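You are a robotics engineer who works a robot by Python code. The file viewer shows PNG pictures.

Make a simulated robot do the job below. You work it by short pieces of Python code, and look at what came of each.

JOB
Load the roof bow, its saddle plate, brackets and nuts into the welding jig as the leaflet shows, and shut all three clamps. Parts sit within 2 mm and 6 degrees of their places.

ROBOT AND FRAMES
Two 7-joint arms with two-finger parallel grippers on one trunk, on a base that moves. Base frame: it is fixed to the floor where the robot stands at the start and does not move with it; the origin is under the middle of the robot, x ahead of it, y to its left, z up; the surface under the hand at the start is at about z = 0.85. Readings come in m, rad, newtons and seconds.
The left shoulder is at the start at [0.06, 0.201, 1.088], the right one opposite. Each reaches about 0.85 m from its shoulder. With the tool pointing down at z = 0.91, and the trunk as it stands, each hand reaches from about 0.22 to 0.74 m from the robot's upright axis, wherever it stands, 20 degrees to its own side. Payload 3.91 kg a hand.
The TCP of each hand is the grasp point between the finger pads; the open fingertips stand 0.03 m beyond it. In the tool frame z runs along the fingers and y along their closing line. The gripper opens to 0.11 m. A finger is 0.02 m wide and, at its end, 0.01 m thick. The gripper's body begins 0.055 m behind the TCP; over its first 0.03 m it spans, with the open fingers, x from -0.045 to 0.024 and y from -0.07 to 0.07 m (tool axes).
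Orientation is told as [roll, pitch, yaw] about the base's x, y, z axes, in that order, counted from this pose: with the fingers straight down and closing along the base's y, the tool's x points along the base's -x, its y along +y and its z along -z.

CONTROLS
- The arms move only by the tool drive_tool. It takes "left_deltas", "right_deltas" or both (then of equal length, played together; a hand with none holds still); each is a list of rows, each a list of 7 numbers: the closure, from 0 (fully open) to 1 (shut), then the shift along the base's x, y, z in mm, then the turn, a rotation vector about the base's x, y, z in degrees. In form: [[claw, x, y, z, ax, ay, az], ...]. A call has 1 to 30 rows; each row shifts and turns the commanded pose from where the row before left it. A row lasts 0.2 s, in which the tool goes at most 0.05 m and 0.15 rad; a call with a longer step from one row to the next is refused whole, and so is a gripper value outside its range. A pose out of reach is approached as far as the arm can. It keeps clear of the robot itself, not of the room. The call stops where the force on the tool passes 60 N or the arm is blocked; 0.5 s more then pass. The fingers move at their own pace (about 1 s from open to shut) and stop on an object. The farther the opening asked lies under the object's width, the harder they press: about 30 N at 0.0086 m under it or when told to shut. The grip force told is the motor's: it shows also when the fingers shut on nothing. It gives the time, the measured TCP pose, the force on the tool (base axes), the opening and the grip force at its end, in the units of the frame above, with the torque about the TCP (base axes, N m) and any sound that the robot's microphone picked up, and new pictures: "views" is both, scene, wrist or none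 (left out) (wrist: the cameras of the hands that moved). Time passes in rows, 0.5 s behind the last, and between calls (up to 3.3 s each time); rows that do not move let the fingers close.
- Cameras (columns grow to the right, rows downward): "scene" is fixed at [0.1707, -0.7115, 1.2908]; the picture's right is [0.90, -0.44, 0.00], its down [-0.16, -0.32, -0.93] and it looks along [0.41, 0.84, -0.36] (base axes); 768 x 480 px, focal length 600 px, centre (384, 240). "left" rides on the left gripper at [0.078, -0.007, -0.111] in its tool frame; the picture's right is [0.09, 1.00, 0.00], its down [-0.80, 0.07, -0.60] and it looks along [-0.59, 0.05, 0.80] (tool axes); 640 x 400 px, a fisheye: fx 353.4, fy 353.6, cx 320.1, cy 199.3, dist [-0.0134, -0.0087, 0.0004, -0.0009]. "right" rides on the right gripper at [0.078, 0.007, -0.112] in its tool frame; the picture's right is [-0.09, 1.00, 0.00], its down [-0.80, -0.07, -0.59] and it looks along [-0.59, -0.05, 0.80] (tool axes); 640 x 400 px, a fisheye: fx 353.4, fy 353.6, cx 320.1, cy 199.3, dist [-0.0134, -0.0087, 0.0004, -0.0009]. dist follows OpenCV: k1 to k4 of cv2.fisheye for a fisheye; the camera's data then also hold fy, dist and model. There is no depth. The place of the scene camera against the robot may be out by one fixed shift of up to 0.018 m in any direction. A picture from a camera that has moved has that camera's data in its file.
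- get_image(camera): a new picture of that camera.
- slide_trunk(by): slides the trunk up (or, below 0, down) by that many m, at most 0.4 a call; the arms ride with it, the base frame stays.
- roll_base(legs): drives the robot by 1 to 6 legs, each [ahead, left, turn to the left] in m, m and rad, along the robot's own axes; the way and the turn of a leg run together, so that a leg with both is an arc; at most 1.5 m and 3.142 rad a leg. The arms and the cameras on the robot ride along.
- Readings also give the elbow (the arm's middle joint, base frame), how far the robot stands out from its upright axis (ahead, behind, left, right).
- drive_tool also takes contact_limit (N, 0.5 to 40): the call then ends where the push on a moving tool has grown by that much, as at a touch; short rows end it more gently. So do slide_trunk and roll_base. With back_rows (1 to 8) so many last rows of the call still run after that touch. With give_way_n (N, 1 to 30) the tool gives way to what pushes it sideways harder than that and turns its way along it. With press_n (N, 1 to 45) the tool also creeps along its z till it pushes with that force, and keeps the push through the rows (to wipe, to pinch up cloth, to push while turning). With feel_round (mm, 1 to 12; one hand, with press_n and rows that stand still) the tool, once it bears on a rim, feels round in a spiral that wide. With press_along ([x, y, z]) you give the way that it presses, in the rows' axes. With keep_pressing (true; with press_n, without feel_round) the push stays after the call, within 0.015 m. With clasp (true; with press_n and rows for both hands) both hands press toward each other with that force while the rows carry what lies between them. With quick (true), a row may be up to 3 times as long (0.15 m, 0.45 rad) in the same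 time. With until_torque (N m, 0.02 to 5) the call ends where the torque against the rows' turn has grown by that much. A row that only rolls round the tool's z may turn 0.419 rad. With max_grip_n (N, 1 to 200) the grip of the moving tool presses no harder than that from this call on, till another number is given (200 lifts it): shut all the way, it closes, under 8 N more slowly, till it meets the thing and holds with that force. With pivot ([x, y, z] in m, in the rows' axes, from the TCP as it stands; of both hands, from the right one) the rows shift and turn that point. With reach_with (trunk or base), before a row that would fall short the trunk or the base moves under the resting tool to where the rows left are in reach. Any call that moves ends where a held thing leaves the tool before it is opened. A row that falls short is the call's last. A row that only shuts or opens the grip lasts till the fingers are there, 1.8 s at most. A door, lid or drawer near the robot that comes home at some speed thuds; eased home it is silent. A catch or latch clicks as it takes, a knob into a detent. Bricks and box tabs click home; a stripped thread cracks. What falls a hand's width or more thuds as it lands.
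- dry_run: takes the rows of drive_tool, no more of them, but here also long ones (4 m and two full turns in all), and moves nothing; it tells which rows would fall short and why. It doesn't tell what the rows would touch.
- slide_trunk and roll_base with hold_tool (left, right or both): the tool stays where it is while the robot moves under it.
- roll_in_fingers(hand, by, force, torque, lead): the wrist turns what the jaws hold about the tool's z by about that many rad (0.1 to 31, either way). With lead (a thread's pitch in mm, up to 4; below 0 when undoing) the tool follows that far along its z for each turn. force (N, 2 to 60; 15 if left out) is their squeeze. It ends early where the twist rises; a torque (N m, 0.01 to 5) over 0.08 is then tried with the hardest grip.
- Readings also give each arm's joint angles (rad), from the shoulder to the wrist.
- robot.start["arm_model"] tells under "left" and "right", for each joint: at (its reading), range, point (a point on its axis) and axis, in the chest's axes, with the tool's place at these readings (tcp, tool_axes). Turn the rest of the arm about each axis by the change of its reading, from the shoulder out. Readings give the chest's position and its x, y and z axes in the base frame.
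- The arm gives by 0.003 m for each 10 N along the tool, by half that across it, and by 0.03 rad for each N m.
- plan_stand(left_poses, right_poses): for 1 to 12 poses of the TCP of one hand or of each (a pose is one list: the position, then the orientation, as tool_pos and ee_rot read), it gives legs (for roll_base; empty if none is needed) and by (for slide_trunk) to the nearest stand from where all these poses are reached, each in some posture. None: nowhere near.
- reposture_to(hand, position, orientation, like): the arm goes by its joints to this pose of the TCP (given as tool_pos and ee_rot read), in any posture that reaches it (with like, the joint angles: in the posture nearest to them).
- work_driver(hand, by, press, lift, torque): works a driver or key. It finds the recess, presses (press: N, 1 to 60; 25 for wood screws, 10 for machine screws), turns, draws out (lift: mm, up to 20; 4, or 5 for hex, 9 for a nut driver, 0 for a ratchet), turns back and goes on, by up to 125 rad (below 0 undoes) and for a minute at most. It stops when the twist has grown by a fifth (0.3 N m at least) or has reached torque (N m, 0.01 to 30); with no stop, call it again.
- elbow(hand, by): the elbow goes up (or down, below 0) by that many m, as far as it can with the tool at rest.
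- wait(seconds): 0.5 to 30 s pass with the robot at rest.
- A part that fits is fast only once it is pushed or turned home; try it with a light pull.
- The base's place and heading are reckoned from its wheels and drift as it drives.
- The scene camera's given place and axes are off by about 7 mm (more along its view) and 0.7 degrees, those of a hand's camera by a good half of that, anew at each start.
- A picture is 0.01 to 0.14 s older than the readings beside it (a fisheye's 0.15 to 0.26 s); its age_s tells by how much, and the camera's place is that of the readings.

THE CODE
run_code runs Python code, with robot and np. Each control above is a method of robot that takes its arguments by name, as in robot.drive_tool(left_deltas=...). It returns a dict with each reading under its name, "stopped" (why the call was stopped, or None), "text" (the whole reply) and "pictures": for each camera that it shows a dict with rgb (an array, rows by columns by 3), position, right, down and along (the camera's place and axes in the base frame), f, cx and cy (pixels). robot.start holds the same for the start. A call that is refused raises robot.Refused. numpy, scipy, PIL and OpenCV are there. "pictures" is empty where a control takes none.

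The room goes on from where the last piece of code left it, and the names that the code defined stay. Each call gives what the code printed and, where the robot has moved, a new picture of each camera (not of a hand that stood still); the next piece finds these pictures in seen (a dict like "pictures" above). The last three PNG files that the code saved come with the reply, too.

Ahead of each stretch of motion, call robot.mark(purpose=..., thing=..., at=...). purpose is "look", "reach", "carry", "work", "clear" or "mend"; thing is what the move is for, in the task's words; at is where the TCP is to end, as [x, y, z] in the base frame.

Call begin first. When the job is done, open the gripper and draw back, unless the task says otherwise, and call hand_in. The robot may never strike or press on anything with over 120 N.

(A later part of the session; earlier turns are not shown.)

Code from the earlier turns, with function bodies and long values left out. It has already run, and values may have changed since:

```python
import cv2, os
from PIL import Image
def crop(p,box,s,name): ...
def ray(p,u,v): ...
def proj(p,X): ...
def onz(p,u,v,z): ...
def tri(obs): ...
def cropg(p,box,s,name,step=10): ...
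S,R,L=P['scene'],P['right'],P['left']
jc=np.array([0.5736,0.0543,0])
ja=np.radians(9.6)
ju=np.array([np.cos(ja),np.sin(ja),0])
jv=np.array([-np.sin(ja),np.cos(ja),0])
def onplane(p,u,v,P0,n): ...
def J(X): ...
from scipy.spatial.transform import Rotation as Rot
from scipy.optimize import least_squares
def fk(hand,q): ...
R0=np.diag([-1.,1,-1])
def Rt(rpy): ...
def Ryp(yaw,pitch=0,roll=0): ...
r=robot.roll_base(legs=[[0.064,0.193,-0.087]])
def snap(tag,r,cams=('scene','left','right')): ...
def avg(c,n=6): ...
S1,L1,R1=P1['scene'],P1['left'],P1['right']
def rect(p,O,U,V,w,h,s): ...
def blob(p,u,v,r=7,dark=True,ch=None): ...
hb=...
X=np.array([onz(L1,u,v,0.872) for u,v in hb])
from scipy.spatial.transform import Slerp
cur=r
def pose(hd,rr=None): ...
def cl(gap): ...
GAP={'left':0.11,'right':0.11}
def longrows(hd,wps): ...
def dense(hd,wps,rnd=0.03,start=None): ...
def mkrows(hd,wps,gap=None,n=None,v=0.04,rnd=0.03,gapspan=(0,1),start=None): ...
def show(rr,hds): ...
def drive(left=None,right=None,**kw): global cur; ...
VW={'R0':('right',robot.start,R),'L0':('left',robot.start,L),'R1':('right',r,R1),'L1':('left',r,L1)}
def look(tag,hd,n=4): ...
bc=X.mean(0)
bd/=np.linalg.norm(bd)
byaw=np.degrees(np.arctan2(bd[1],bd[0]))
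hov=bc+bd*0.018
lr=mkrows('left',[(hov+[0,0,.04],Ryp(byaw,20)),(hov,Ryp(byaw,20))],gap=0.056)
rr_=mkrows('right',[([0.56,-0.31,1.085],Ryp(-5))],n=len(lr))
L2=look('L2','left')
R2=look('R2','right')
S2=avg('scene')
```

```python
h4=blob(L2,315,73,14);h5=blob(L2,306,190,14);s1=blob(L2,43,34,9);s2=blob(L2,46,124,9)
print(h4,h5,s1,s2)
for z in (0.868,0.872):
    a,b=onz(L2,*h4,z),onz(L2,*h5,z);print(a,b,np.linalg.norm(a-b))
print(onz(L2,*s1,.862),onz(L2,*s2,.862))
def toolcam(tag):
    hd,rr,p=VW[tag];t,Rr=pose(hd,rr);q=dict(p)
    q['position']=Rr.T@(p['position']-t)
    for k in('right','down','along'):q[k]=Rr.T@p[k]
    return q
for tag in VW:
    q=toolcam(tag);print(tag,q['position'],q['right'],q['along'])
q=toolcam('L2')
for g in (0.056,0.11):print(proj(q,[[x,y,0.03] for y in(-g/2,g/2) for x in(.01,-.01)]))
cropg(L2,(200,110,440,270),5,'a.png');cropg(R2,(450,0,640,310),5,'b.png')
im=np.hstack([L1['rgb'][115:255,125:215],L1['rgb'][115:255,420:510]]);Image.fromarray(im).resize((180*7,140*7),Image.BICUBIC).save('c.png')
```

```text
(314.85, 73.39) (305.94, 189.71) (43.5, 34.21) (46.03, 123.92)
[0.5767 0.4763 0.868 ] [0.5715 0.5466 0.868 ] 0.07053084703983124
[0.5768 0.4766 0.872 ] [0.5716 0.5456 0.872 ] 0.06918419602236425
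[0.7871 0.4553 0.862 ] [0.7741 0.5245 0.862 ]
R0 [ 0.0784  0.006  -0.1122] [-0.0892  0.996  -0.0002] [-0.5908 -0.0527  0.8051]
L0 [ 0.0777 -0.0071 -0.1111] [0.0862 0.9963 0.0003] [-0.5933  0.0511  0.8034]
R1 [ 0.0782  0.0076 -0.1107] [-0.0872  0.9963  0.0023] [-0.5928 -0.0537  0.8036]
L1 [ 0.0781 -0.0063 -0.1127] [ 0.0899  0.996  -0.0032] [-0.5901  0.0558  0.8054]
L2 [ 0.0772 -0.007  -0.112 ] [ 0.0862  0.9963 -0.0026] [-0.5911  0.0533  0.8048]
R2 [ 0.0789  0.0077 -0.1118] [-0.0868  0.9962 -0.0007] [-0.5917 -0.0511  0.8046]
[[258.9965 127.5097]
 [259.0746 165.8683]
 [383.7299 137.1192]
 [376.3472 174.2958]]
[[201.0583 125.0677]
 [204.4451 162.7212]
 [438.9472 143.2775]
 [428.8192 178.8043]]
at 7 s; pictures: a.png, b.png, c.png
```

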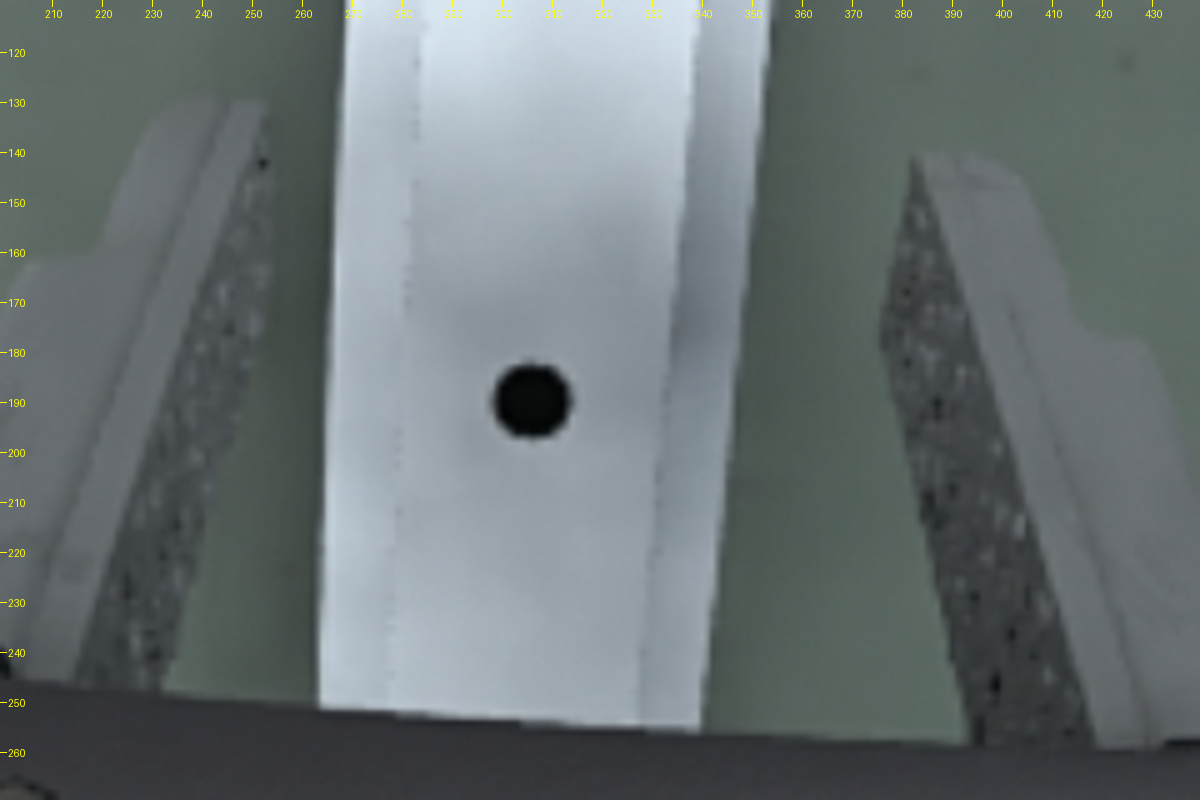

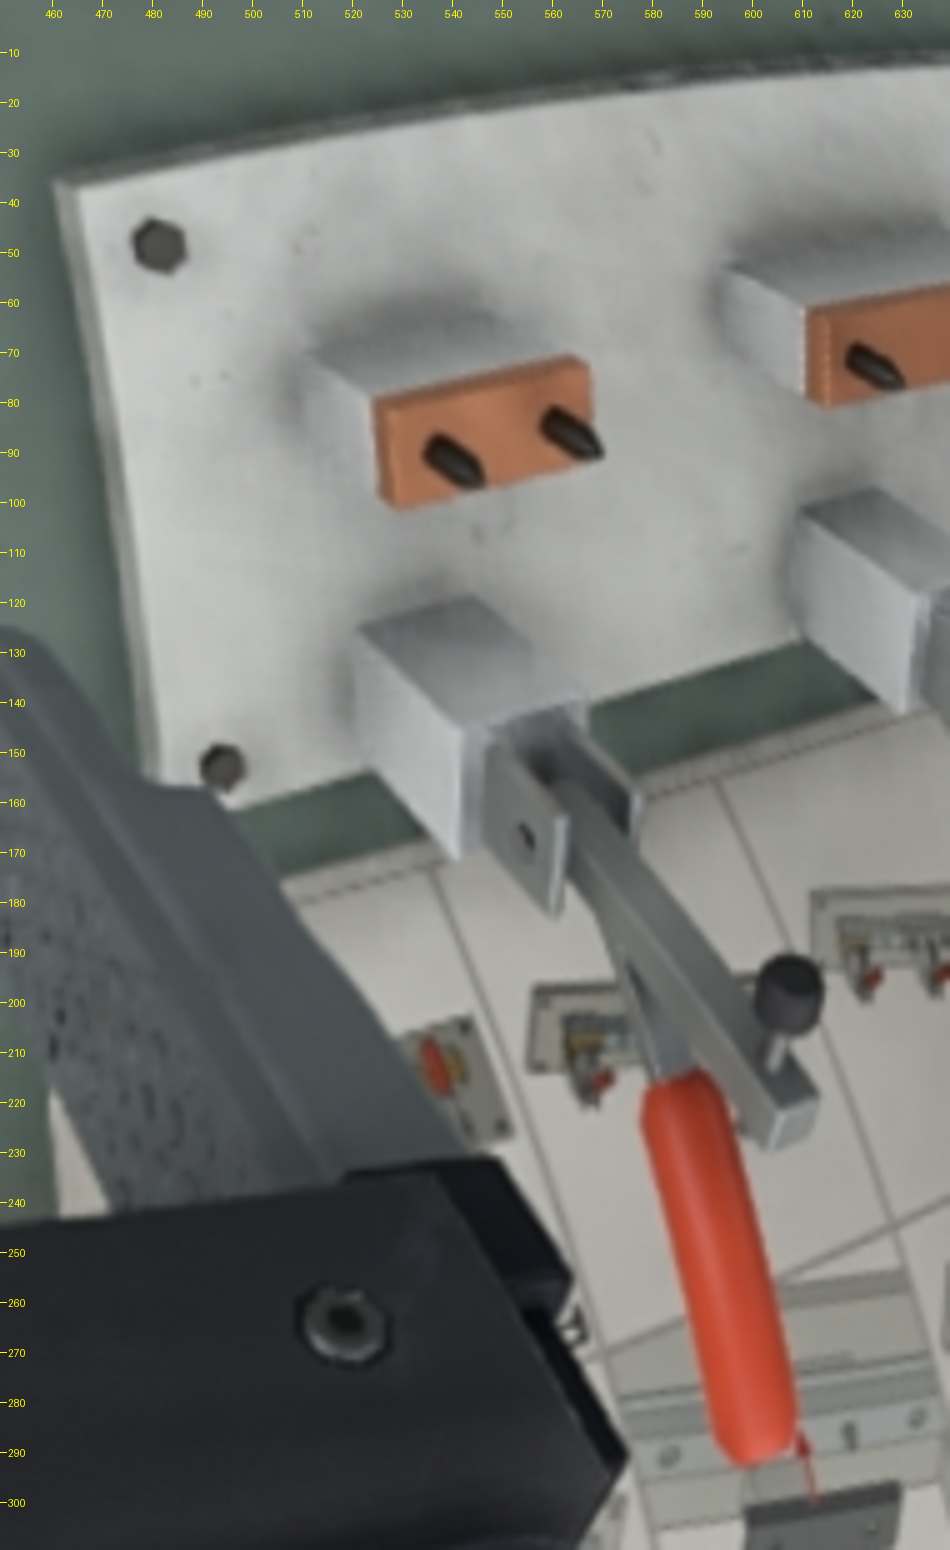

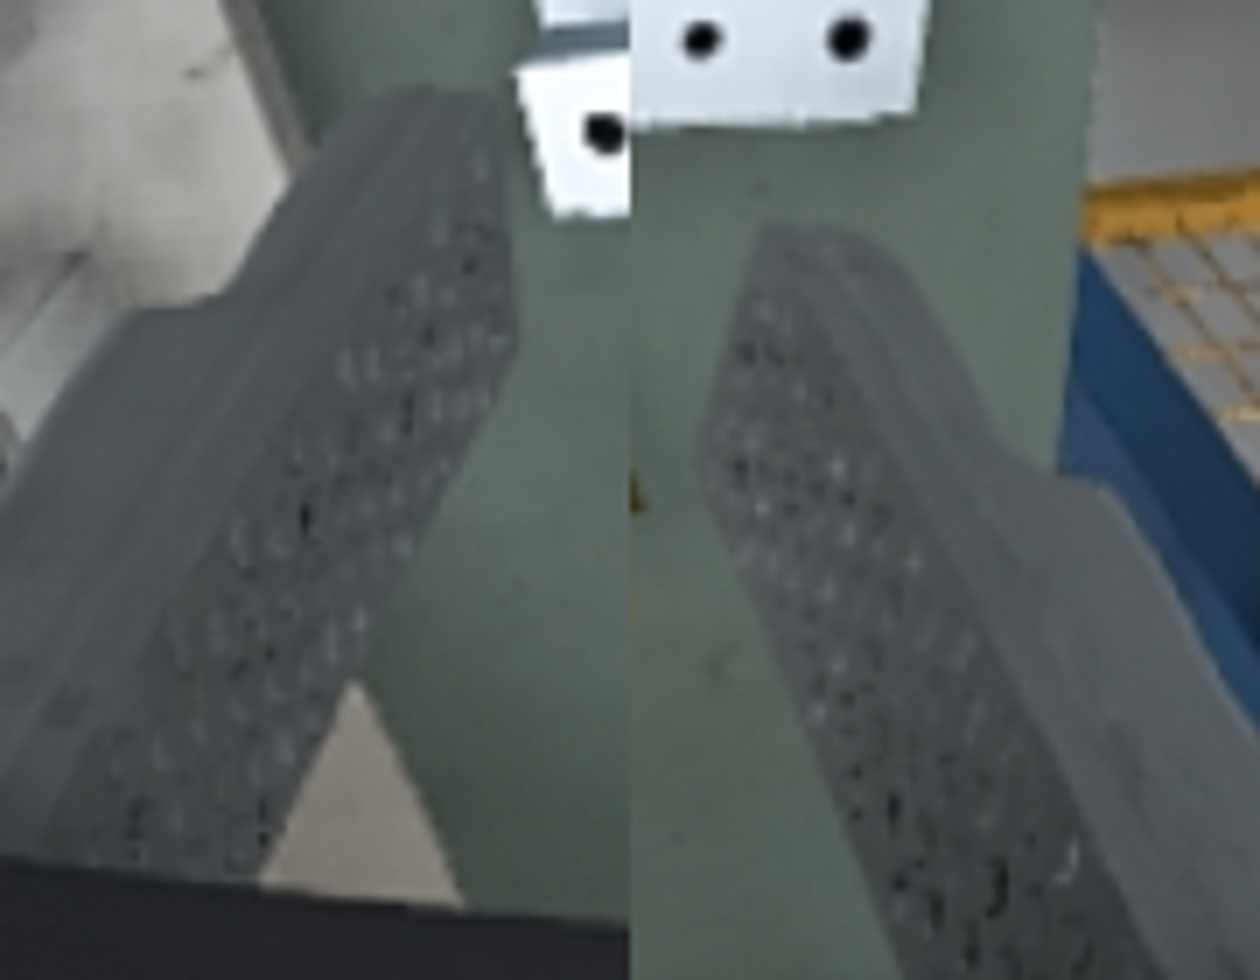

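```python
VW['S']=('scene',None,S2)
OBS=[]
def ob(tag,name,u,v,r=None,w=0.5,ch=None):
    if r: u,v=blob(VW[tag][2],u,v,r,ch=ch)
    OBS.append((tag,name,u,v,w))
def pinblob(p,u,v,r=10,thr=None):
    g=p['rgb'].astype(float).max(2);u0,v0=int(round(u)),int(round(v))
    ys,xs=np.mgrid[max(v0-r,0):min(v0+r+1,g.shape[0]),max(u0-r,0):min(u0+r+1,g.shape[1])];w=g[ys,xs]
    bg=np.percentile(w,70);lo=np.percentile(w,3)
    W=np.clip((bg-w)/(bg-lo)-0.35,0,0.25)
    n,lab=cv2.connectedComponents((W>0).astype(np.uint8));k=lab[v0-ys[0,0],u0-xs[0,0]];W=W*(lab==k)
    return float((W*xs).sum()/W.sum()),float((W*ys).sum()/W.sum())
for tag,l in {'S':[('A',464,363.3),('B',528.8,335),('C',312.3,265.3)],'R0':[('A',373.5,89.7),('B',392.3,191.5)],'L0':[('A',39.7,165.7),('C',247.3,135.5),('D',262.7,209.5)],'R1':[('A',213,63),('B',262.5,166.5)],'L1':[('C',134,83)],'R2':[('A',481.3,48.5),('B',494,153)]}.items():
    for n,u,v in l: ob(tag,n,u,v,r={'S':5,'L0':6,'L1':6}.get(tag,8) if not(tag=='L0' and n=='A') else 4)
for tag,l in {'S':[(1,467.3,312.7),(2,452.3,304.5),(3,410.3,281.5),(4,383.5,266.8),(5,351.3,249),(6,342.2,243.8)],'R0':[(1,429.7,137),(3,543.5,116.3),(4,593,108.3)],'L0':[(1,49.3,197),(2,60.5,195.7),(3,101.3,192),(5,197.2,183),(6,218,181.5)],'R1':[(1,259.5,99.5),(2,292.3,88),(3,401.5,55),(4,477.5,37.5),(5,563.7,23),(6,585.5,20.7)],'L1':[(3,24.5,157),(4,49,148.3),(5,90.7,134),(6,106.5,129.5)],'R2':[(1,540,91.5),(2,563.7,86),(3,624.3,72.7)]}.items():
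    for n,u,v in l:
        a,b=pinblob(VW[tag][2],u,v,7 if tag[0]!='R' else 9)
        if np.hypot(a-u,b-v)>0.8: print('keep manual',tag,n,a-u,b-v);a,b=u,v
        ob(tag,'p%d'%n,a,b)
for i,(u,v) in enumerate(hb): ob('L1','h%d'%(i+1),u,v,w=0.3)
for n,u,v in [(1,319.2,191.3),(2,340,191.7),(3,369,191.7),(4,404.2,192.3),(7,501.3,193.4),(8,516.5,193.7)]: ob('L0','h%d'%n,u,v,r=6 if n!=3 else 7,w=.3)
ob('L2','h4',*h4,w=.3);ob('L2','h5',*h5,w=.3);ob('L2','s1',*s1);ob('L2','s2',*s2);ob('L1','s1',293.39,241.01);ob('L1','s2',335.68,235.85)
ob('R1','h1',635.5,50);ob('S','h1',332.2,239);ob('S','h2',325.7,234.8);ob('S','h3',317.2,228.6);ob('S','h4',306.5,221.9);ob('S','h8',274.2,199);ob('S','s1',396.2,213.9)
ob('S','nL',317.2,302.3,w=.8);ob('L0','nL',160.8,105);ob('R0','nL',595,10.5);ob('L1','nL',65.5,68);ob('S','nR',395,414.5,w=.8);ob('L0','nR',10.5,101)
ob('S','r1',531,446.5,w=.8);ob('S','r2',558.9,454.7,w=.8);ob('R0','r1',221.8,88.3);ob('R0','r2',204.2,107.2,r=7,ch=0);ob('R2','r1',326,48,r=8,ch=0);ob('R2','r2',305,69,r=8,ch=0);ob('R1','r2',87,105,r=6,ch=0)
FT=[('left',.0559,-1,1,252.5,129.5),('left',.0559,-1,-1,253.7,167),('left',.0559,1,1,382.5,140.3),('left',.0559,1,-1,375.3,177),('left',.11,-1,1,194.5,127.6),('left',.11,-1,-1,198.8,164.5),('left',.11,1,1,438.4,146.2),('left',.11,1,-1,428.7,181),
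('right',.11,1,1,436.7,125.7),('right',.11,1,-1,434,162.5),('right',.11,-1,1,189,146.5),('right',.11,-1,-1,199.8,181)]
def camR(p):
    M=np.stack([p['right'],p['down'],p['along']],1);u,s,vt=np.linalg.svd(M);return u@vt
def mkcam(p,t,M):
    q=dict(p);q['position']=t;q['right'],q['down'],q['along']=M.T;return q
NOM={}
for hd,s in(('left',-1),('right',1)):
    a=np.radians(36.38);Rz=Rot.from_euler('z',5*s,degrees=True).as_matrix()
    NOM[hd]=(Rz@np.array([0.0783,0,-0.1116]),Rz@np.array([[0,1,0],[-np.cos(a),0,-np.sin(a)],[-np.sin(a),0,np.cos(a)]]).T)
def toolfromcam(hd,p):
    Rr=camR(p)@NOM[hd][1].T;return p['position']-Rr@NOM[hd][0],Rr
PV=np.array([-.16,-.13,-.035,.035,.13,.16]);HV=np.array([-.16,-.13,-.088,-.035,.035,.088,.13,.16])
CAL={k:np.zeros(6) for k in('left','right','scene')};PTS={};VC={}
def calcam(hd,p,c=None):
    c=CAL[hd] if c is None else c;M=camR(p);return mkcam(p,p['position']+M@c[:3],M@Rot.from_rotvec(c[3:]).as_matrix())
def BA(verbose=True):
    global JIG,GOFF,jc,ja,ju,jv
    tags=sorted({o[0] for o in OBS});names=sorted({o[1] for o in OBS if not(o[1][0] in'ph' and o[1][1:].isdigit())})
    x0=[np.zeros(18),np.zeros(3),[.5736,.0543,.908,np.radians(9.6)],[.57,.511,.87,np.radians(4.5)],[0.002],np.zeros(6*len(tags))]
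    for n in names: x0.append(PTS[n] if n in PTS else tri([(VW[o[0]][2],o[2],o[3]) for o in OBS if o[1]==n])[0])
    x0=np.concatenate(x0)
    def un(x):
        cal={'left':x[:6],'right':x[6:12],'scene':x[12:18]};b=x[18:21];j=x[21:25];bw=x[25:29];go=x[29];vn=x[30:30+6*len(tags)].reshape(-1,6);pts=dict(zip(names,x[30+6*len(tags):].reshape(-1,3)))
        for i in range(6):pts['p%d'%(i+1)]=j[:3]+PV[i]*np.array([-np.sin(j[3]),np.cos(j[3]),0])
        for i in range(8):pts['h%d'%(i+1)]=bw[:3]+HV[i]*np.array([-np.sin(bw[3]),np.cos(bw[3]),0])
        cams={}
        for t,n in zip(tags,vn):
            hd,_,p=VW[t];q=calcam(hd,p,cal[hd]+n)
            if t in('L0','R0'):
                Rz=Rot.from_rotvec([0,0,b[2]]).as_matrix();q=mkcam(q,Rz@q['position']+[b[0],b[1],0],Rz@camR(q))
            cams[t]=q
        return cal,b,j,bw,go,vn,pts,cams
    def res(x):
        cal,b,j,bw,go,vn,pts,cams=un(x);e=[]
        for t,n,u,v,w in OBS:e.append((proj(cams[t],pts[n])[0]-[u,v])/w)
        fc={hd:calcam(hd,mkcam(L,*NOM[hd]),cal[hd]) for hd in NOM}
        for hd,g,sy,sx,u,v in FT:e.append((proj(fc[hd],[.01*sx,sy*(g+go)/2,.03])[0]-[u,v])/np.array([.7,1.5]))
        for k in cal:e.append(cal[k]/(np.array([.003]*3+[.006]*3)*(3 if k=='scene' else 1)))
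        e.append(b/[.004,.004,.008]);e.append((vn/([.0003]*3+[.001]*3)).ravel())
        return np.concatenate(e)
    so=least_squares(res,x0,x_scale=1e-3,loss='soft_l1',f_scale=2)
    cal,b,j,bw,go,vn,pts,cams=un(so.x);CAL.update(cal);PTS.update(pts);VC.update(cams);JIG=j;GOFF=go
    jc=np.array([j[0],j[1],0]);ja=j[3];ju=np.array([np.cos(ja),np.sin(ja),0]);jv=np.array([-np.sin(ja),np.cos(ja),0])
    sd=np.sqrt(np.diag(np.linalg.pinv(so.jac.T@so.jac)))
    print('rms',np.sqrt(np.mean(so.fun**2)),'base',b,'gapoff',go)
    for k in cal:print(k,cal[k][:3]*1e3,np.degrees(cal[k][3:]))
    print('jig',j[:3],np.degrees(j[3]),sd[21:25],'bow',bw[:3],np.degrees(bw[3]),sd[25:29])
    if verbose:print({n:pts[n] for n in names})
    e=so.fun[:2*len(OBS)].reshape(-1,2);print([(o[0],o[1],(x*o[4]).round(1)) for o,x in zip(OBS,e) if np.hypot(*x)>2]);print('ft',so.fun[2*len(OBS):2*len(OBS)+2*len(FT)].round(1))
    return bw
bw=BA()
for t,(hd,rr,p) in VW.items():
    if rr: a,b=toolfromcam(hd,p);print(t,a,np.degrees(Rot.from_matrix(b@R0).as_euler('xyz')),rr[hd+'_tool_pos'],np.degrees(rr[hd+'_ee_rot']))
```

```text
keep manual S 1 -0.20468827313209204 0.8307809665182617
keep manual S 3 0.009358605516979424 1.0209003215433654
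keep manual S 6 -2.0219252795199623 0.6348695573129532
keep manual R0 1 3.030650759544926 0.7202455186092038
keep manual L0 1 -0.7229034586767114 0.8076035137124506
keep manual L0 6 0.3889805097451813 1.409295352323852
rms 0.4500252236493221 base [0.0002 0.0024 0.0001] gapoff 0.002134685803438691
left [ 1.8972 -0.9302  1.3056] [-0.2673 -0.0892  0.0685]
right [ 2.5892 -0.0077  3.8921] [0.0532 0.2633 0.2208]
scene [-1.4384 -7.0212  5.2567] [0.2154 0.3837 0.0477]
jig [0.5766 0.0588 0.9103] 9.357142140813123 [0.0006 0.0004 0.001  0.0018] bow [0.5725 0.5118 0.8687] 4.368611187077947 [0.0004 0.0003 0.001  0.0019]
{'A': array([ 0.5699, -0.1452,  0.8655]), 'B': array([ 0.6941, -0.125 ,  0.865 ]), 'C': array([0.5044, 0.2498, 0.8659]), 'D': array([0.425 , 0.3051, 1.1171]), 'nL': array([0.4666, 0.1247, 0.8564]), 'nR': array([ 0.4452, -0.1886,  0.856 ]), 'r1': array([ 0.5565, -0.2981,  0.8507]), 'r2': array([ 0.5748, -0.322 ,  0.8508]), 's1': array([0.7839, 0.4558, 0.8619]), 's2': array([0.7749, 0.5252, 0.8581])}
[('R2', 'B', array([ 0.8, -1.6]))]
ft [ 0.2 -0.  -0.7  0.6  0.7 -0.6  0.4 -0.2  0.3 -0.3 -0.3  0.1  0.7 -0.4
 -0.1  0.1 -0.1 -0.6 -0.9  0.6  0.5 -0.6  0.7  0.4]
R0 [ 0.5309 -0.2011  1.0855] [-0.045  -0.0022 -0.0008] [0.5313, -0.2002, 1.0849] [-0.0573  0.      0.1146]
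L0 [0.3695 0.3307 1.1727] [-0.0006  0.0055  0.002 ] [0.3689, 0.3311, 1.173] [0.     0.1719 0.0573]
R1 [ 0.584  -0.0476  1.0857] [-0.0899  0.0375 -4.4115] [0.5839, -0.0481, 1.0864] [ 0.0573  0.1719 -4.4118]
L1 [0.4634 0.4955 1.174 ] [ 0.0646  0.1042 -4.3132] [0.4635, 0.4944, 1.1729] [-0.1146  0.0573 -4.4691]
L2 [0.5686 0.5258 0.946 ] [ 0.1866 19.9847 94.1929] [0.5687, 0.5248, 0.9459] [ 0.0573 19.9962 94.2516]
R2 [ 0.5589 -0.3099  1.0856] [ 0.09    0.0035 -4.9629] [0.5596, -0.3109, 1.0853] [ 0.0573  0.0573 -4.9847]
at 7 s; pictures: none, as the robot has not moved
```

```python
OBS=[o for o in OBS if o[1]!='D']
print('padR',J(tri([(VC['R1'],294.5,224.5),(VC['R2'],607,198.5)])[0]))
print('padM',J(tri([(VC['L1'],19,224.5),(VC['R0'],614.5,218)])[0]))
byaw=np.degrees(bw[3])+90;bd=np.array([-np.sin(bw[3]),np.cos(bw[3]),0])
g=bw[:3]+bd*0.014;g[2]=0.886
def still(gap,n=1):return [[cl(gap),0,0,0,0,0,0]]*n
robot.mark(purpose='reach',thing='roof bow',at=list(g))
drive(mkrows('left',[(g,Ryp(byaw,20))],v=0.025));print(g)
L3=look('L3','left')
```

```text
padR [ 0.0605 -0.1448  1.0117]
padM [0.0599 0.0001 1.0117]
t 8.1 stopped: None ["left joints allow a turn about the tool's z of: [4.887, -2.443]"]
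left [0.57, 0.5279, 0.8874] [ 0.29 20.05 94.71] F [-0.9, 0.2, 0.8] T [0.0, 0.01, -0.01] gap 0.0559 0.1 q [0.37, 0.684, -0.22, 1.539, 0.209, 0.894, 1.052]
chest [0.0725, 0.1929, 1.0878] [0.0699, 0.1926, -0.078]
[0.5714 0.5257 0.886 ]
at 8 s; pictures: scene, left
```

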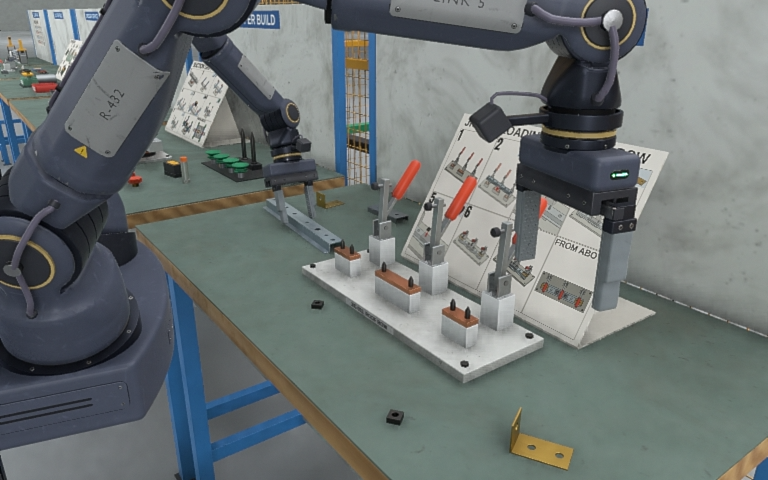

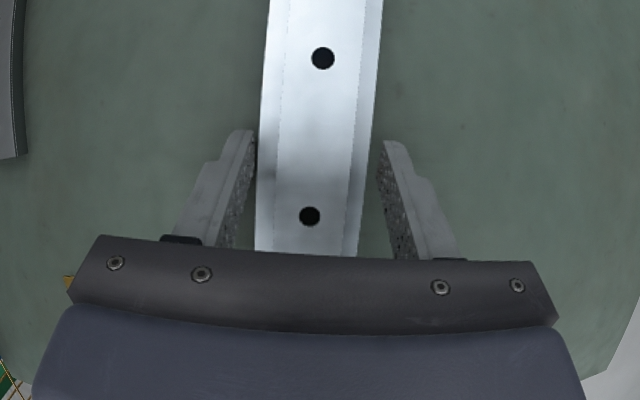

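```python
def tp(hd,p):
    a,b=toolfromcam(hd,p);return a,np.degrees(Rot.from_matrix(b@R0).as_euler('xyz'))
print(tp('left',L3),tp('left',seen['left']))
ob('L3','h4',322,57,r=18,w=.3);ob('L3','h5',309,216,r=17,w=.3)
bw=BA(False)
t_,R_=toolfromcam('left',L3);print(R_.T@(PTS['h4']-t_),R_.T@(PTS['h5']-t_))
def top(p,c,z,w,h,s,yaw=None):
    a=ja if yaw is None else yaw
    u=np.array([np.cos(a),np.sin(a),0]);v=np.array([-np.sin(a),np.cos(a),0])
    O=np.array([c[0],c[1],z])+v*w/2+u*h/2
    im=rect(p,O,-v,-u,w,h,s).copy()
    for k in range(-int(w*50),int(w*50)+1):
        x=int(round((w/2-k*.01)*s));cv2.line(im,(x,0),(x,8),(255,255,0),1);cv2.putText(im,str(k*10),(x-8,20),0,.35,(255,255,0))
    for k in range(-int(h*50),int(h*50)+1):
        y=int(round((h/2-k*.01)*s));cv2.line(im,(0,y),(8,y),(255,255,0),1);cv2.putText(im,str(k*10),(10,y+4),0,.35,(255,255,0))
    cv2.drawMarker(im,(int(w/2*s),int(h/2*s)),(255,0,0),cv2.MARKER_CROSS,10,1)
    return im
Image.fromarray(top(VC['L3'],bw[:3],bw[2],.12,.07,10000,bw[3])).save('a.png')
```

```text
(array([0.5693, 0.5284, 0.8881]), array([ 0.4251, 19.9842, 94.8322])) (array([0.5693, 0.5284, 0.8881]), array([ 0.4251, 19.9842, 94.8322]))
rms 0.4890186642889901 base [0.0002 0.0022 0.    ] gapoff 0.002126103579023505
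left [ 1.842  -0.5617  1.3729] [-0.1596 -0.0748  0.0378]
right [2.7043 0.0456 3.9218] [0.0817 0.2249 0.1731]
scene [-1.2214 -7.3458  5.1803] [0.1742 0.3669 0.0316]
jig [0.5764 0.0585 0.9101] 9.386924849156255 [0.0006 0.0004 0.001  0.0018] bow [0.5721 0.5114 0.8681] 4.410409017850017 [0.0003 0.0003 0.001  0.0018]
[('R2', 'B', array([ 0.8, -1.6]))]
ft [ 0.3 -0.2 -0.7  0.5  0.8 -0.7  0.4 -0.3  0.4 -0.5 -0.3 -0.   0.8 -0.5
 -0.1  0.1 -0.  -0.5 -0.9  0.7  0.5 -0.6  0.8  0.4]
[ 0.0422 -0.0014  0.0366] [-0.0236 -0.0017  0.0127]
at 8 s; pictures: a.png
```

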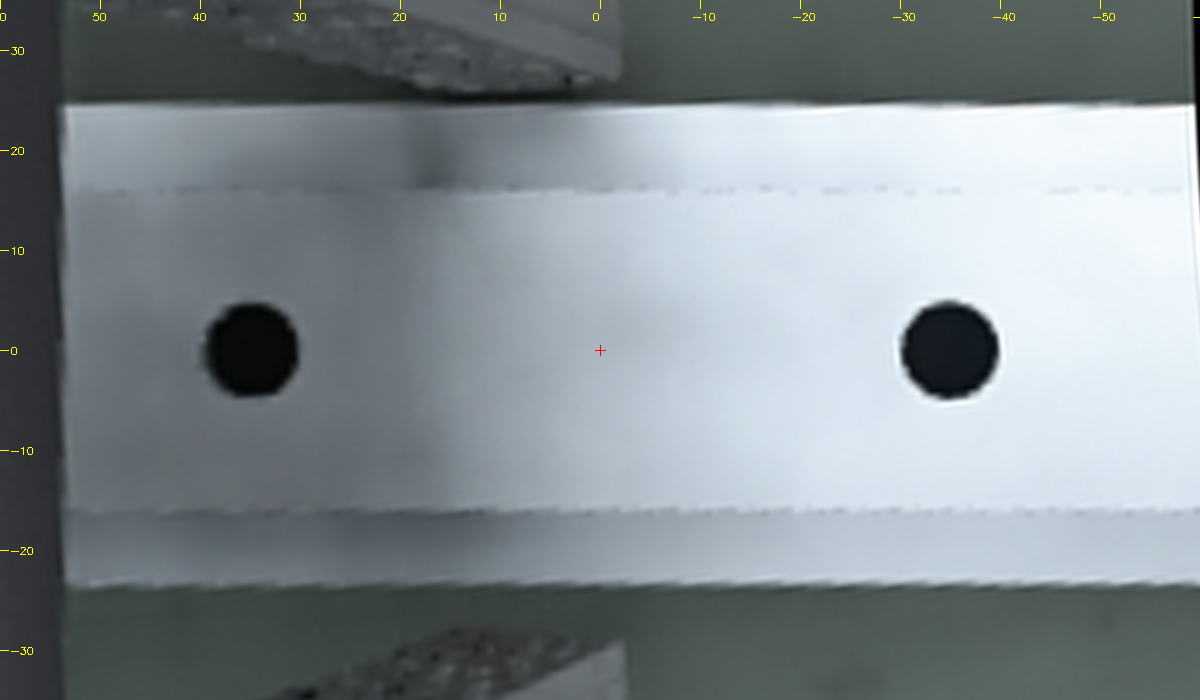

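```python
drive([[cl(0.05),1.3,-2.5,-2.3,0,0,-0.2],[1,0,0,0,0,0,0]])
L4=look('L4','left');print(tp('left',L4),blob(L4,322,57,18),blob(L4,309,220,17))
```

```text
t 9.2 stopped: None ["left joints allow a turn about the tool's z of: [4.887, -2.443]"]
left [0.5714, 0.526, 0.8867] [ 0.23 20.05 94.54] F [0.5, -1.0, 0.1] T [0.11, 0.11, 0.05] gap 0.0322 30.1 q [0.368, 0.691, -0.218, 1.541, 0.213, 0.885, 1.054]
chest [0.0726, 0.1929, 1.0878] [0.0699, 0.1926, -0.078]
(array([0.5717, 0.5264, 0.8851]), array([ 0.2163, 20.0766, 94.6924])) (325.37, 63.41) (311.65, 225.56)
at 9 s; pictures: scene, left
```

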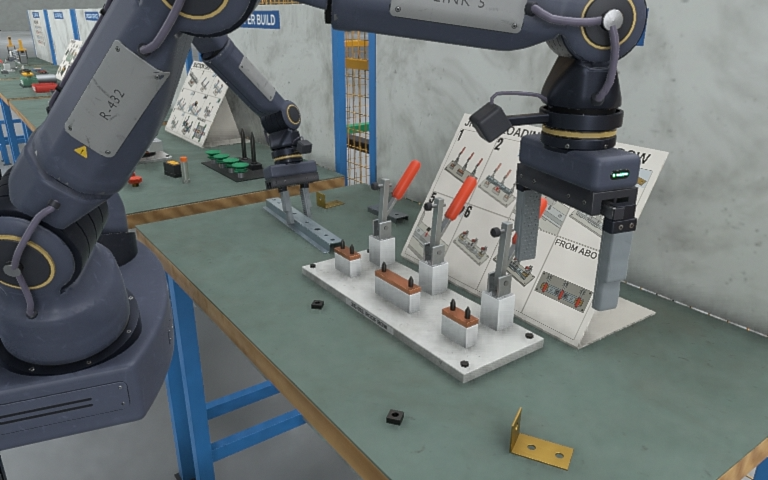

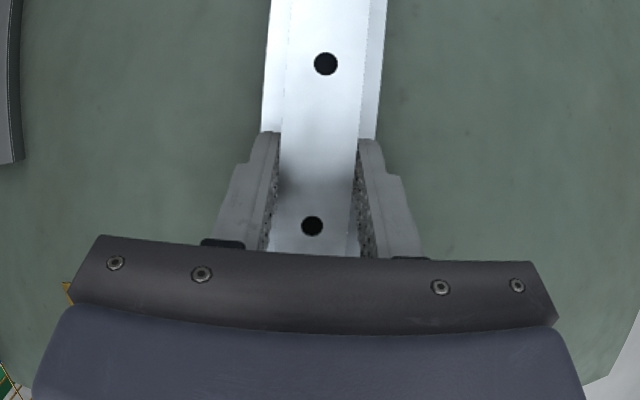

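```python
def JW(u,v,z): return jc+ju*u+jv*v+np.array([0,0,z])
jy=np.degrees(ja)
robot.mark(purpose='carry',thing='roof bow',at=list(JW(0,.0145,0.92)))
p0,_=pose('left')
drive(mkrows('left',[(p0+[0,0,.04],Ryp(94.6,20)),(p0+[-.04,-.02,.085],Ryp(96,20))],v=0.03))
L5=look('L5','left');print(tp('left',L5),blob(L5,325,63,18),blob(L5,311,225,17))
```

```text
t 10.8 stopped: None ["left joints allow a turn about the tool's z of: [5.061, -2.618]"]
left [0.5308, 0.506, 0.9692] [-0.23 19.77 95.74] F [-0.3, 0.4, -4.6] T [0.03, -0.01, 0.03] gap 0.0322 30.4 q [0.258, 0.422, -0.258, 1.712, 0.155, 0.962, 1.159]
chest [0.0724, 0.1929, 1.0878] [0.0699, 0.1926, -0.078]
(array([0.5314, 0.5082, 0.9713]), array([-0.3941, 19.7376, 95.5718])) (325.34, 63.41) (311.3, 226.07)
at 11 s; pictures: scene, left
```

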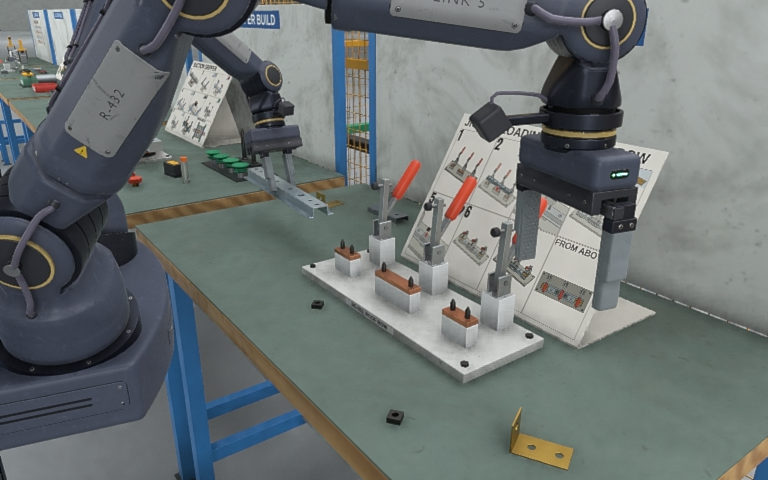

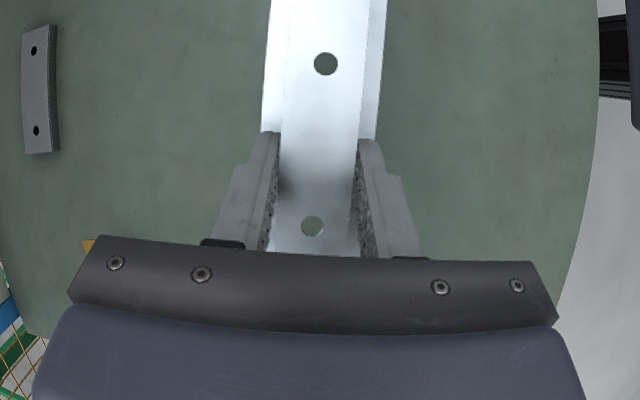

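```python
ob('L5','s1',33,50,r=8);ob('L5','s2',36,130,r=8)
drive(mkrows('left',[(JW(-0.042,0.30,0.972),Ryp(jy+90,20)),(JW(-0.042,0.0145,0.968),Ryp(jy+90,20))],v=0.04,rnd=0.08))
L6=look('L6','left');R6=avg('right');S6=avg('scene');print(tp('left',L6),J(pose('left')[0]))
cropg(R6,(450,0,640,140),6,'a.png');cropg(S6,(290,200,520,360),5,'b.png')
```

```text
t 14.8 stopped: None ["left joints allow a turn about the tool's z of: [6.109, -1.396]"]
left [0.5325, 0.0675, 0.9678] [-0.06 20.05 99.12] F [0.1, 0.0, -4.6] T [0.07, 0.03, 0.0] gap 0.0322 30.1 q [-0.656, 0.838, -0.178, 1.588, 0.133, 0.661, 2.232]
chest [0.0717, 0.1922, 1.0873] [0.0699, 0.1926, -0.078]
(array([0.5329, 0.0685, 0.9685]), array([ 0.0927, 19.9079, 99.2211])) [-0.0418  0.0161  0.9678]
at 15 s; pictures: scene, left, a.png, b.png
```

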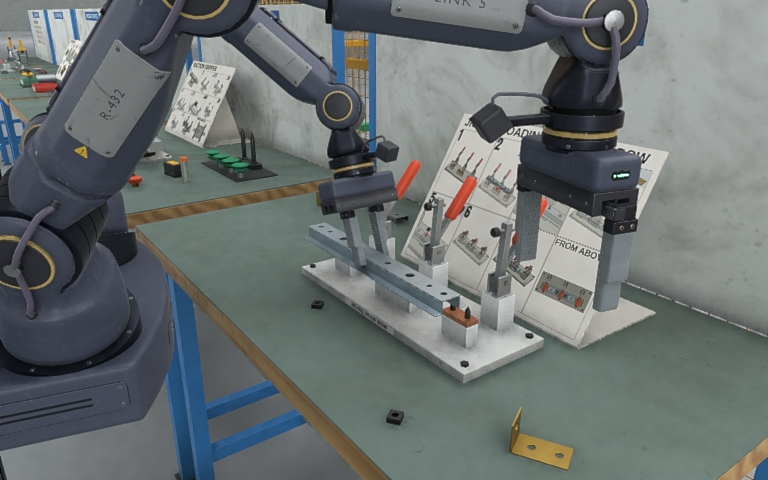

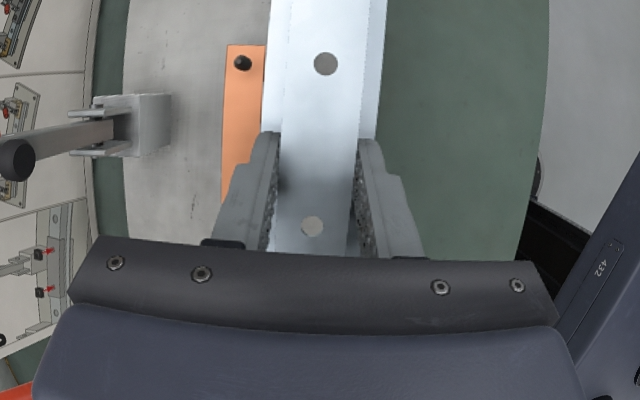

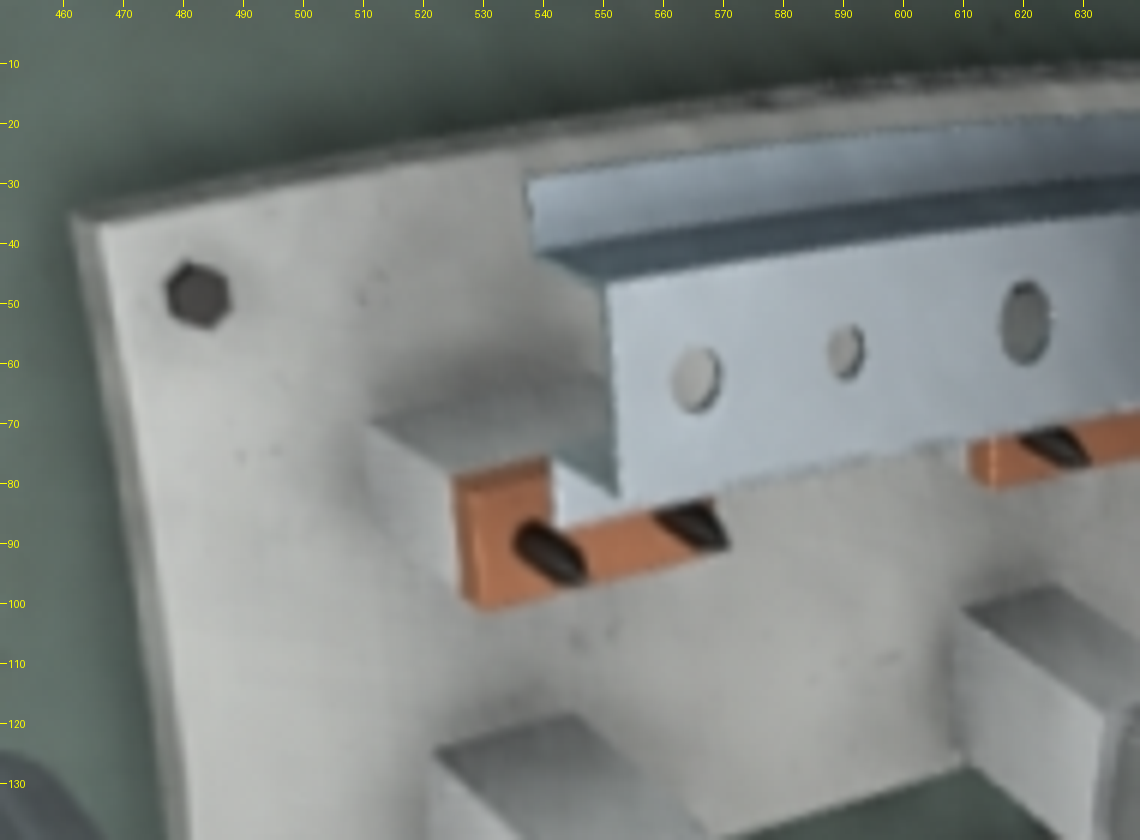

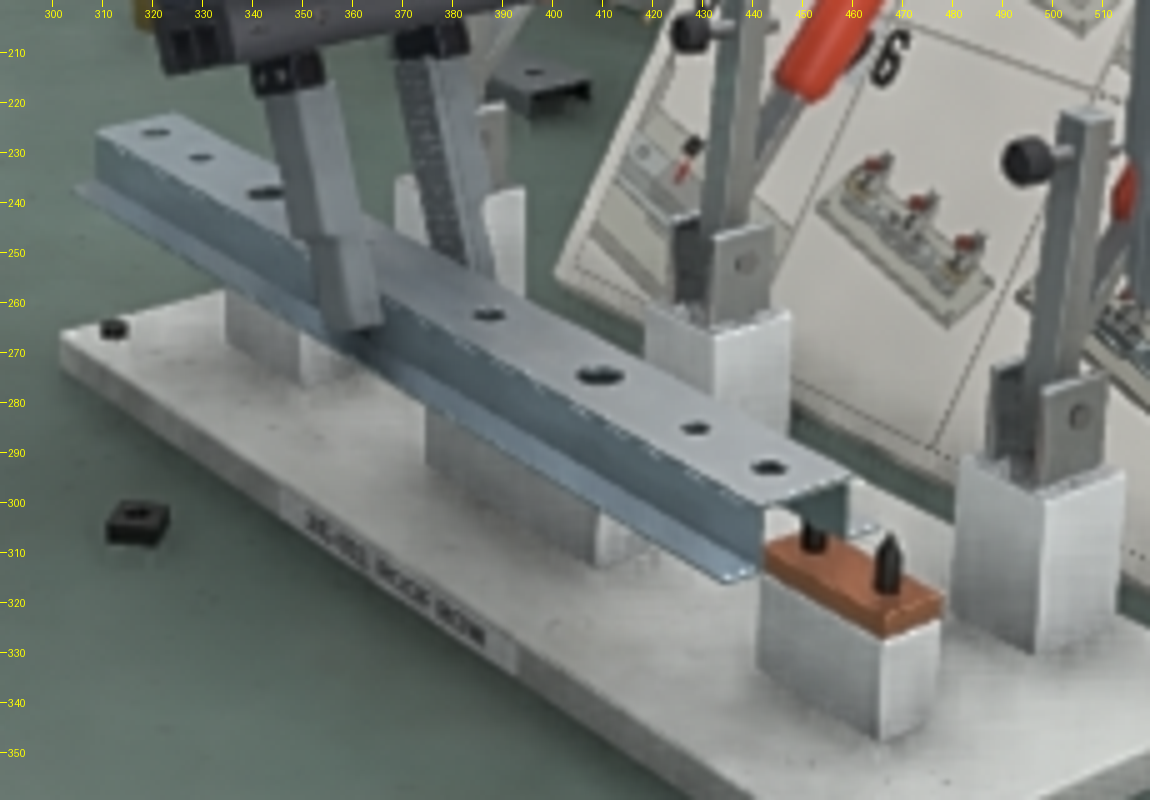

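```python
VW['R6']=('right',cur,R6)
ob('R6','A',482.5,48.5,r=8);ob('R6','B',495,153,r=8);ob('R6','p1',541.2,91.5);ob('R6','p3',625.2,72.9,w=.8)
ob('L6','p3',*pinblob(L6,243,63,14));print(OBS[-1])
BA(False)
def fitline(obs,x0=[0,0,0.94,0,0],prior=None):
    def pt(x,s): return JW(x[0]-s*np.sin(x[3]),x[1]+s*np.cos(x[3]),x[2]+s*x[4])
    def res(x): return np.concatenate([(proj(c,pt(x,s))[0]-[u,v]) for c,s,u,v in obs]+([prior(x)] if prior else []))
    so=least_squares(res,x0,x_scale=1e-3);x=so.x
    print('u,v,z mm',x[:3]*1e3,'yaw,slope deg',np.degrees(x[3:]),'res',so.fun.round(1));return x
x=fitline([(VC['L6'],-.035,325.35,63.4),(VC['L6'],.035,311.6,225.6),(VC['R6'],-.16,565.6,62.6),(VC['R6'],-.13,590.5,58),(VC['R6'],-.088,620.3,53.3),(VC['S'],-.16,443.2,293.1),(VC['S'],-.13,428.5,285.2),(VC['S'],-.088,409.4,274.7),(VC['S'],-.035,387.2,262.5),(VC['S'],.13,329.7,231),(VC['S'],.16,320.7,226)])
Image.fromarray(top(VC['L6'],JW(0.02,0,0),.903,.12,.12,8000)).save('a.png')
for n,(u,v) in dict(tip=(467.3,306),base=(467,317.5),c1=(466,322.5)).items():print(n,J(onplane(VC['S'],u,v,JW(0,-.16 if n!='c1' else -.173,0),jv)))
```

```text
('L6', 'p3', 242.63675847206764, 62.92806971842659, 0.5)
rms 0.5362122568596508 base [ 0.0002  0.0021 -0.0003] gapoff 0.002118684979101872
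left [ 1.6961 -0.774   1.3839] [-0.2247 -0.025   0.0278]
right [ 2.5532 -0.2754  3.8507] [-0.0539  0.2819  0.185 ]
scene [-1.4975 -7.3355  3.8616] [ 0.1827  0.4013 -0.002 ]
jig [0.5767 0.0584 0.9101] 9.390958431485808 [0.0004 0.0003 0.0009 0.0015] bow [0.5724 0.5114 0.8682] 4.4216896957046075 [0.0003 0.0003 0.0009 0.0015]
[('R2', 'B', array([ 0.4, -1.2])), ('R6', 'B', array([ 0.6, -0.8]))]
ft [ 0.3 -0.1 -0.7  0.5  0.8 -0.7  0.4 -0.3  0.3 -0.5 -0.3  0.   0.8 -0.4
 -0.1  0.1 -0.1 -0.6 -1.   0.6  0.5 -0.7  0.7  0.3]
u,v,z mm [-41.884    2.1326 951.9386] yaw,slope deg [-0.4085  0.1359] res [ 0.2  0.3  0.1 -0.1 -0.   0.1 -0.1  0.1  0.1 -0.2  0.1  0.   0.2 -0.1
  0.2 -0.1  0.3 -0.   0.2 -0.1  0.3 -0. ]
tip [ 0.0001 -0.16    0.9207]
base [ 0.0008 -0.16    0.9028]
c1 [-0.0134 -0.173   0.9054]
at 15 s; pictures: a.png
```

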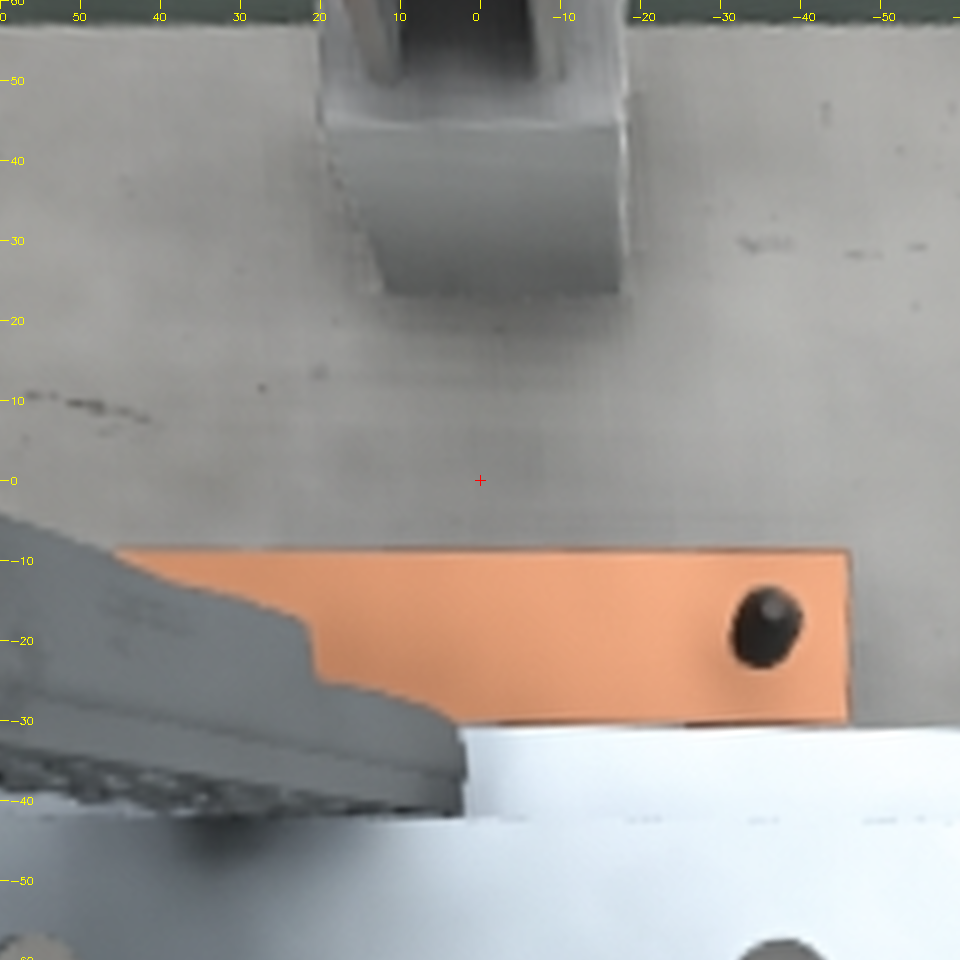

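```python
def rel(hd,steps,**kw):
    p0,R_=pose(hd);w=[]
    for s in steps:
        s=list(s)+[0]*(6-len(s))
        w.append((p0+(ju*s[0]+jv*s[1]+np.array([0,0,s[2]]))/1000,Rot.from_rotvec(ju*s[4]+jv*s[5]+np.array([0,0,s[3]]),degrees=True).as_matrix()@R_))
    return mkrows(hd,w,**kw)
drive(rel('left',[(42,-2.1,-4,0.4,-.1),(42,-2.1,-25,0.4,-.1)],v=0.015,rnd=0.008))
L7=look('L7','left');R7=look('R7','right');S7=avg('scene');print(tp('left',L7),J(pose('left')[0]))
cropg(R7,(450,0,640,140),6,'a.png');cropg(S7,(290,200,520,360),5,'b.png');cropg(L7,(280,30,370,100),10,'c.png')
```

```text
t 16.6 stopped: None ["left joints allow a turn about the tool's z of: [5.934, -1.396]"]
left [0.5753, 0.0719, 0.9436] [-0.06 20.05 99.69] F [0.5, 0.0, -5.5] T [0.06, -0.01, 0.03] gap 0.0322 29.8 q [-0.576, 0.941, -0.173, 1.457, 0.147, 0.681, 2.173]
chest [0.0719, 0.1921, 1.0873] [0.0699, 0.1926, -0.078]
(array([0.5743, 0.0726, 0.9429]), array([ 0.0235, 20.0339, 99.8533])) [0.0008 0.0135 0.9436]
at 17 s; pictures: scene, left, a.png, b.png, c.png
```

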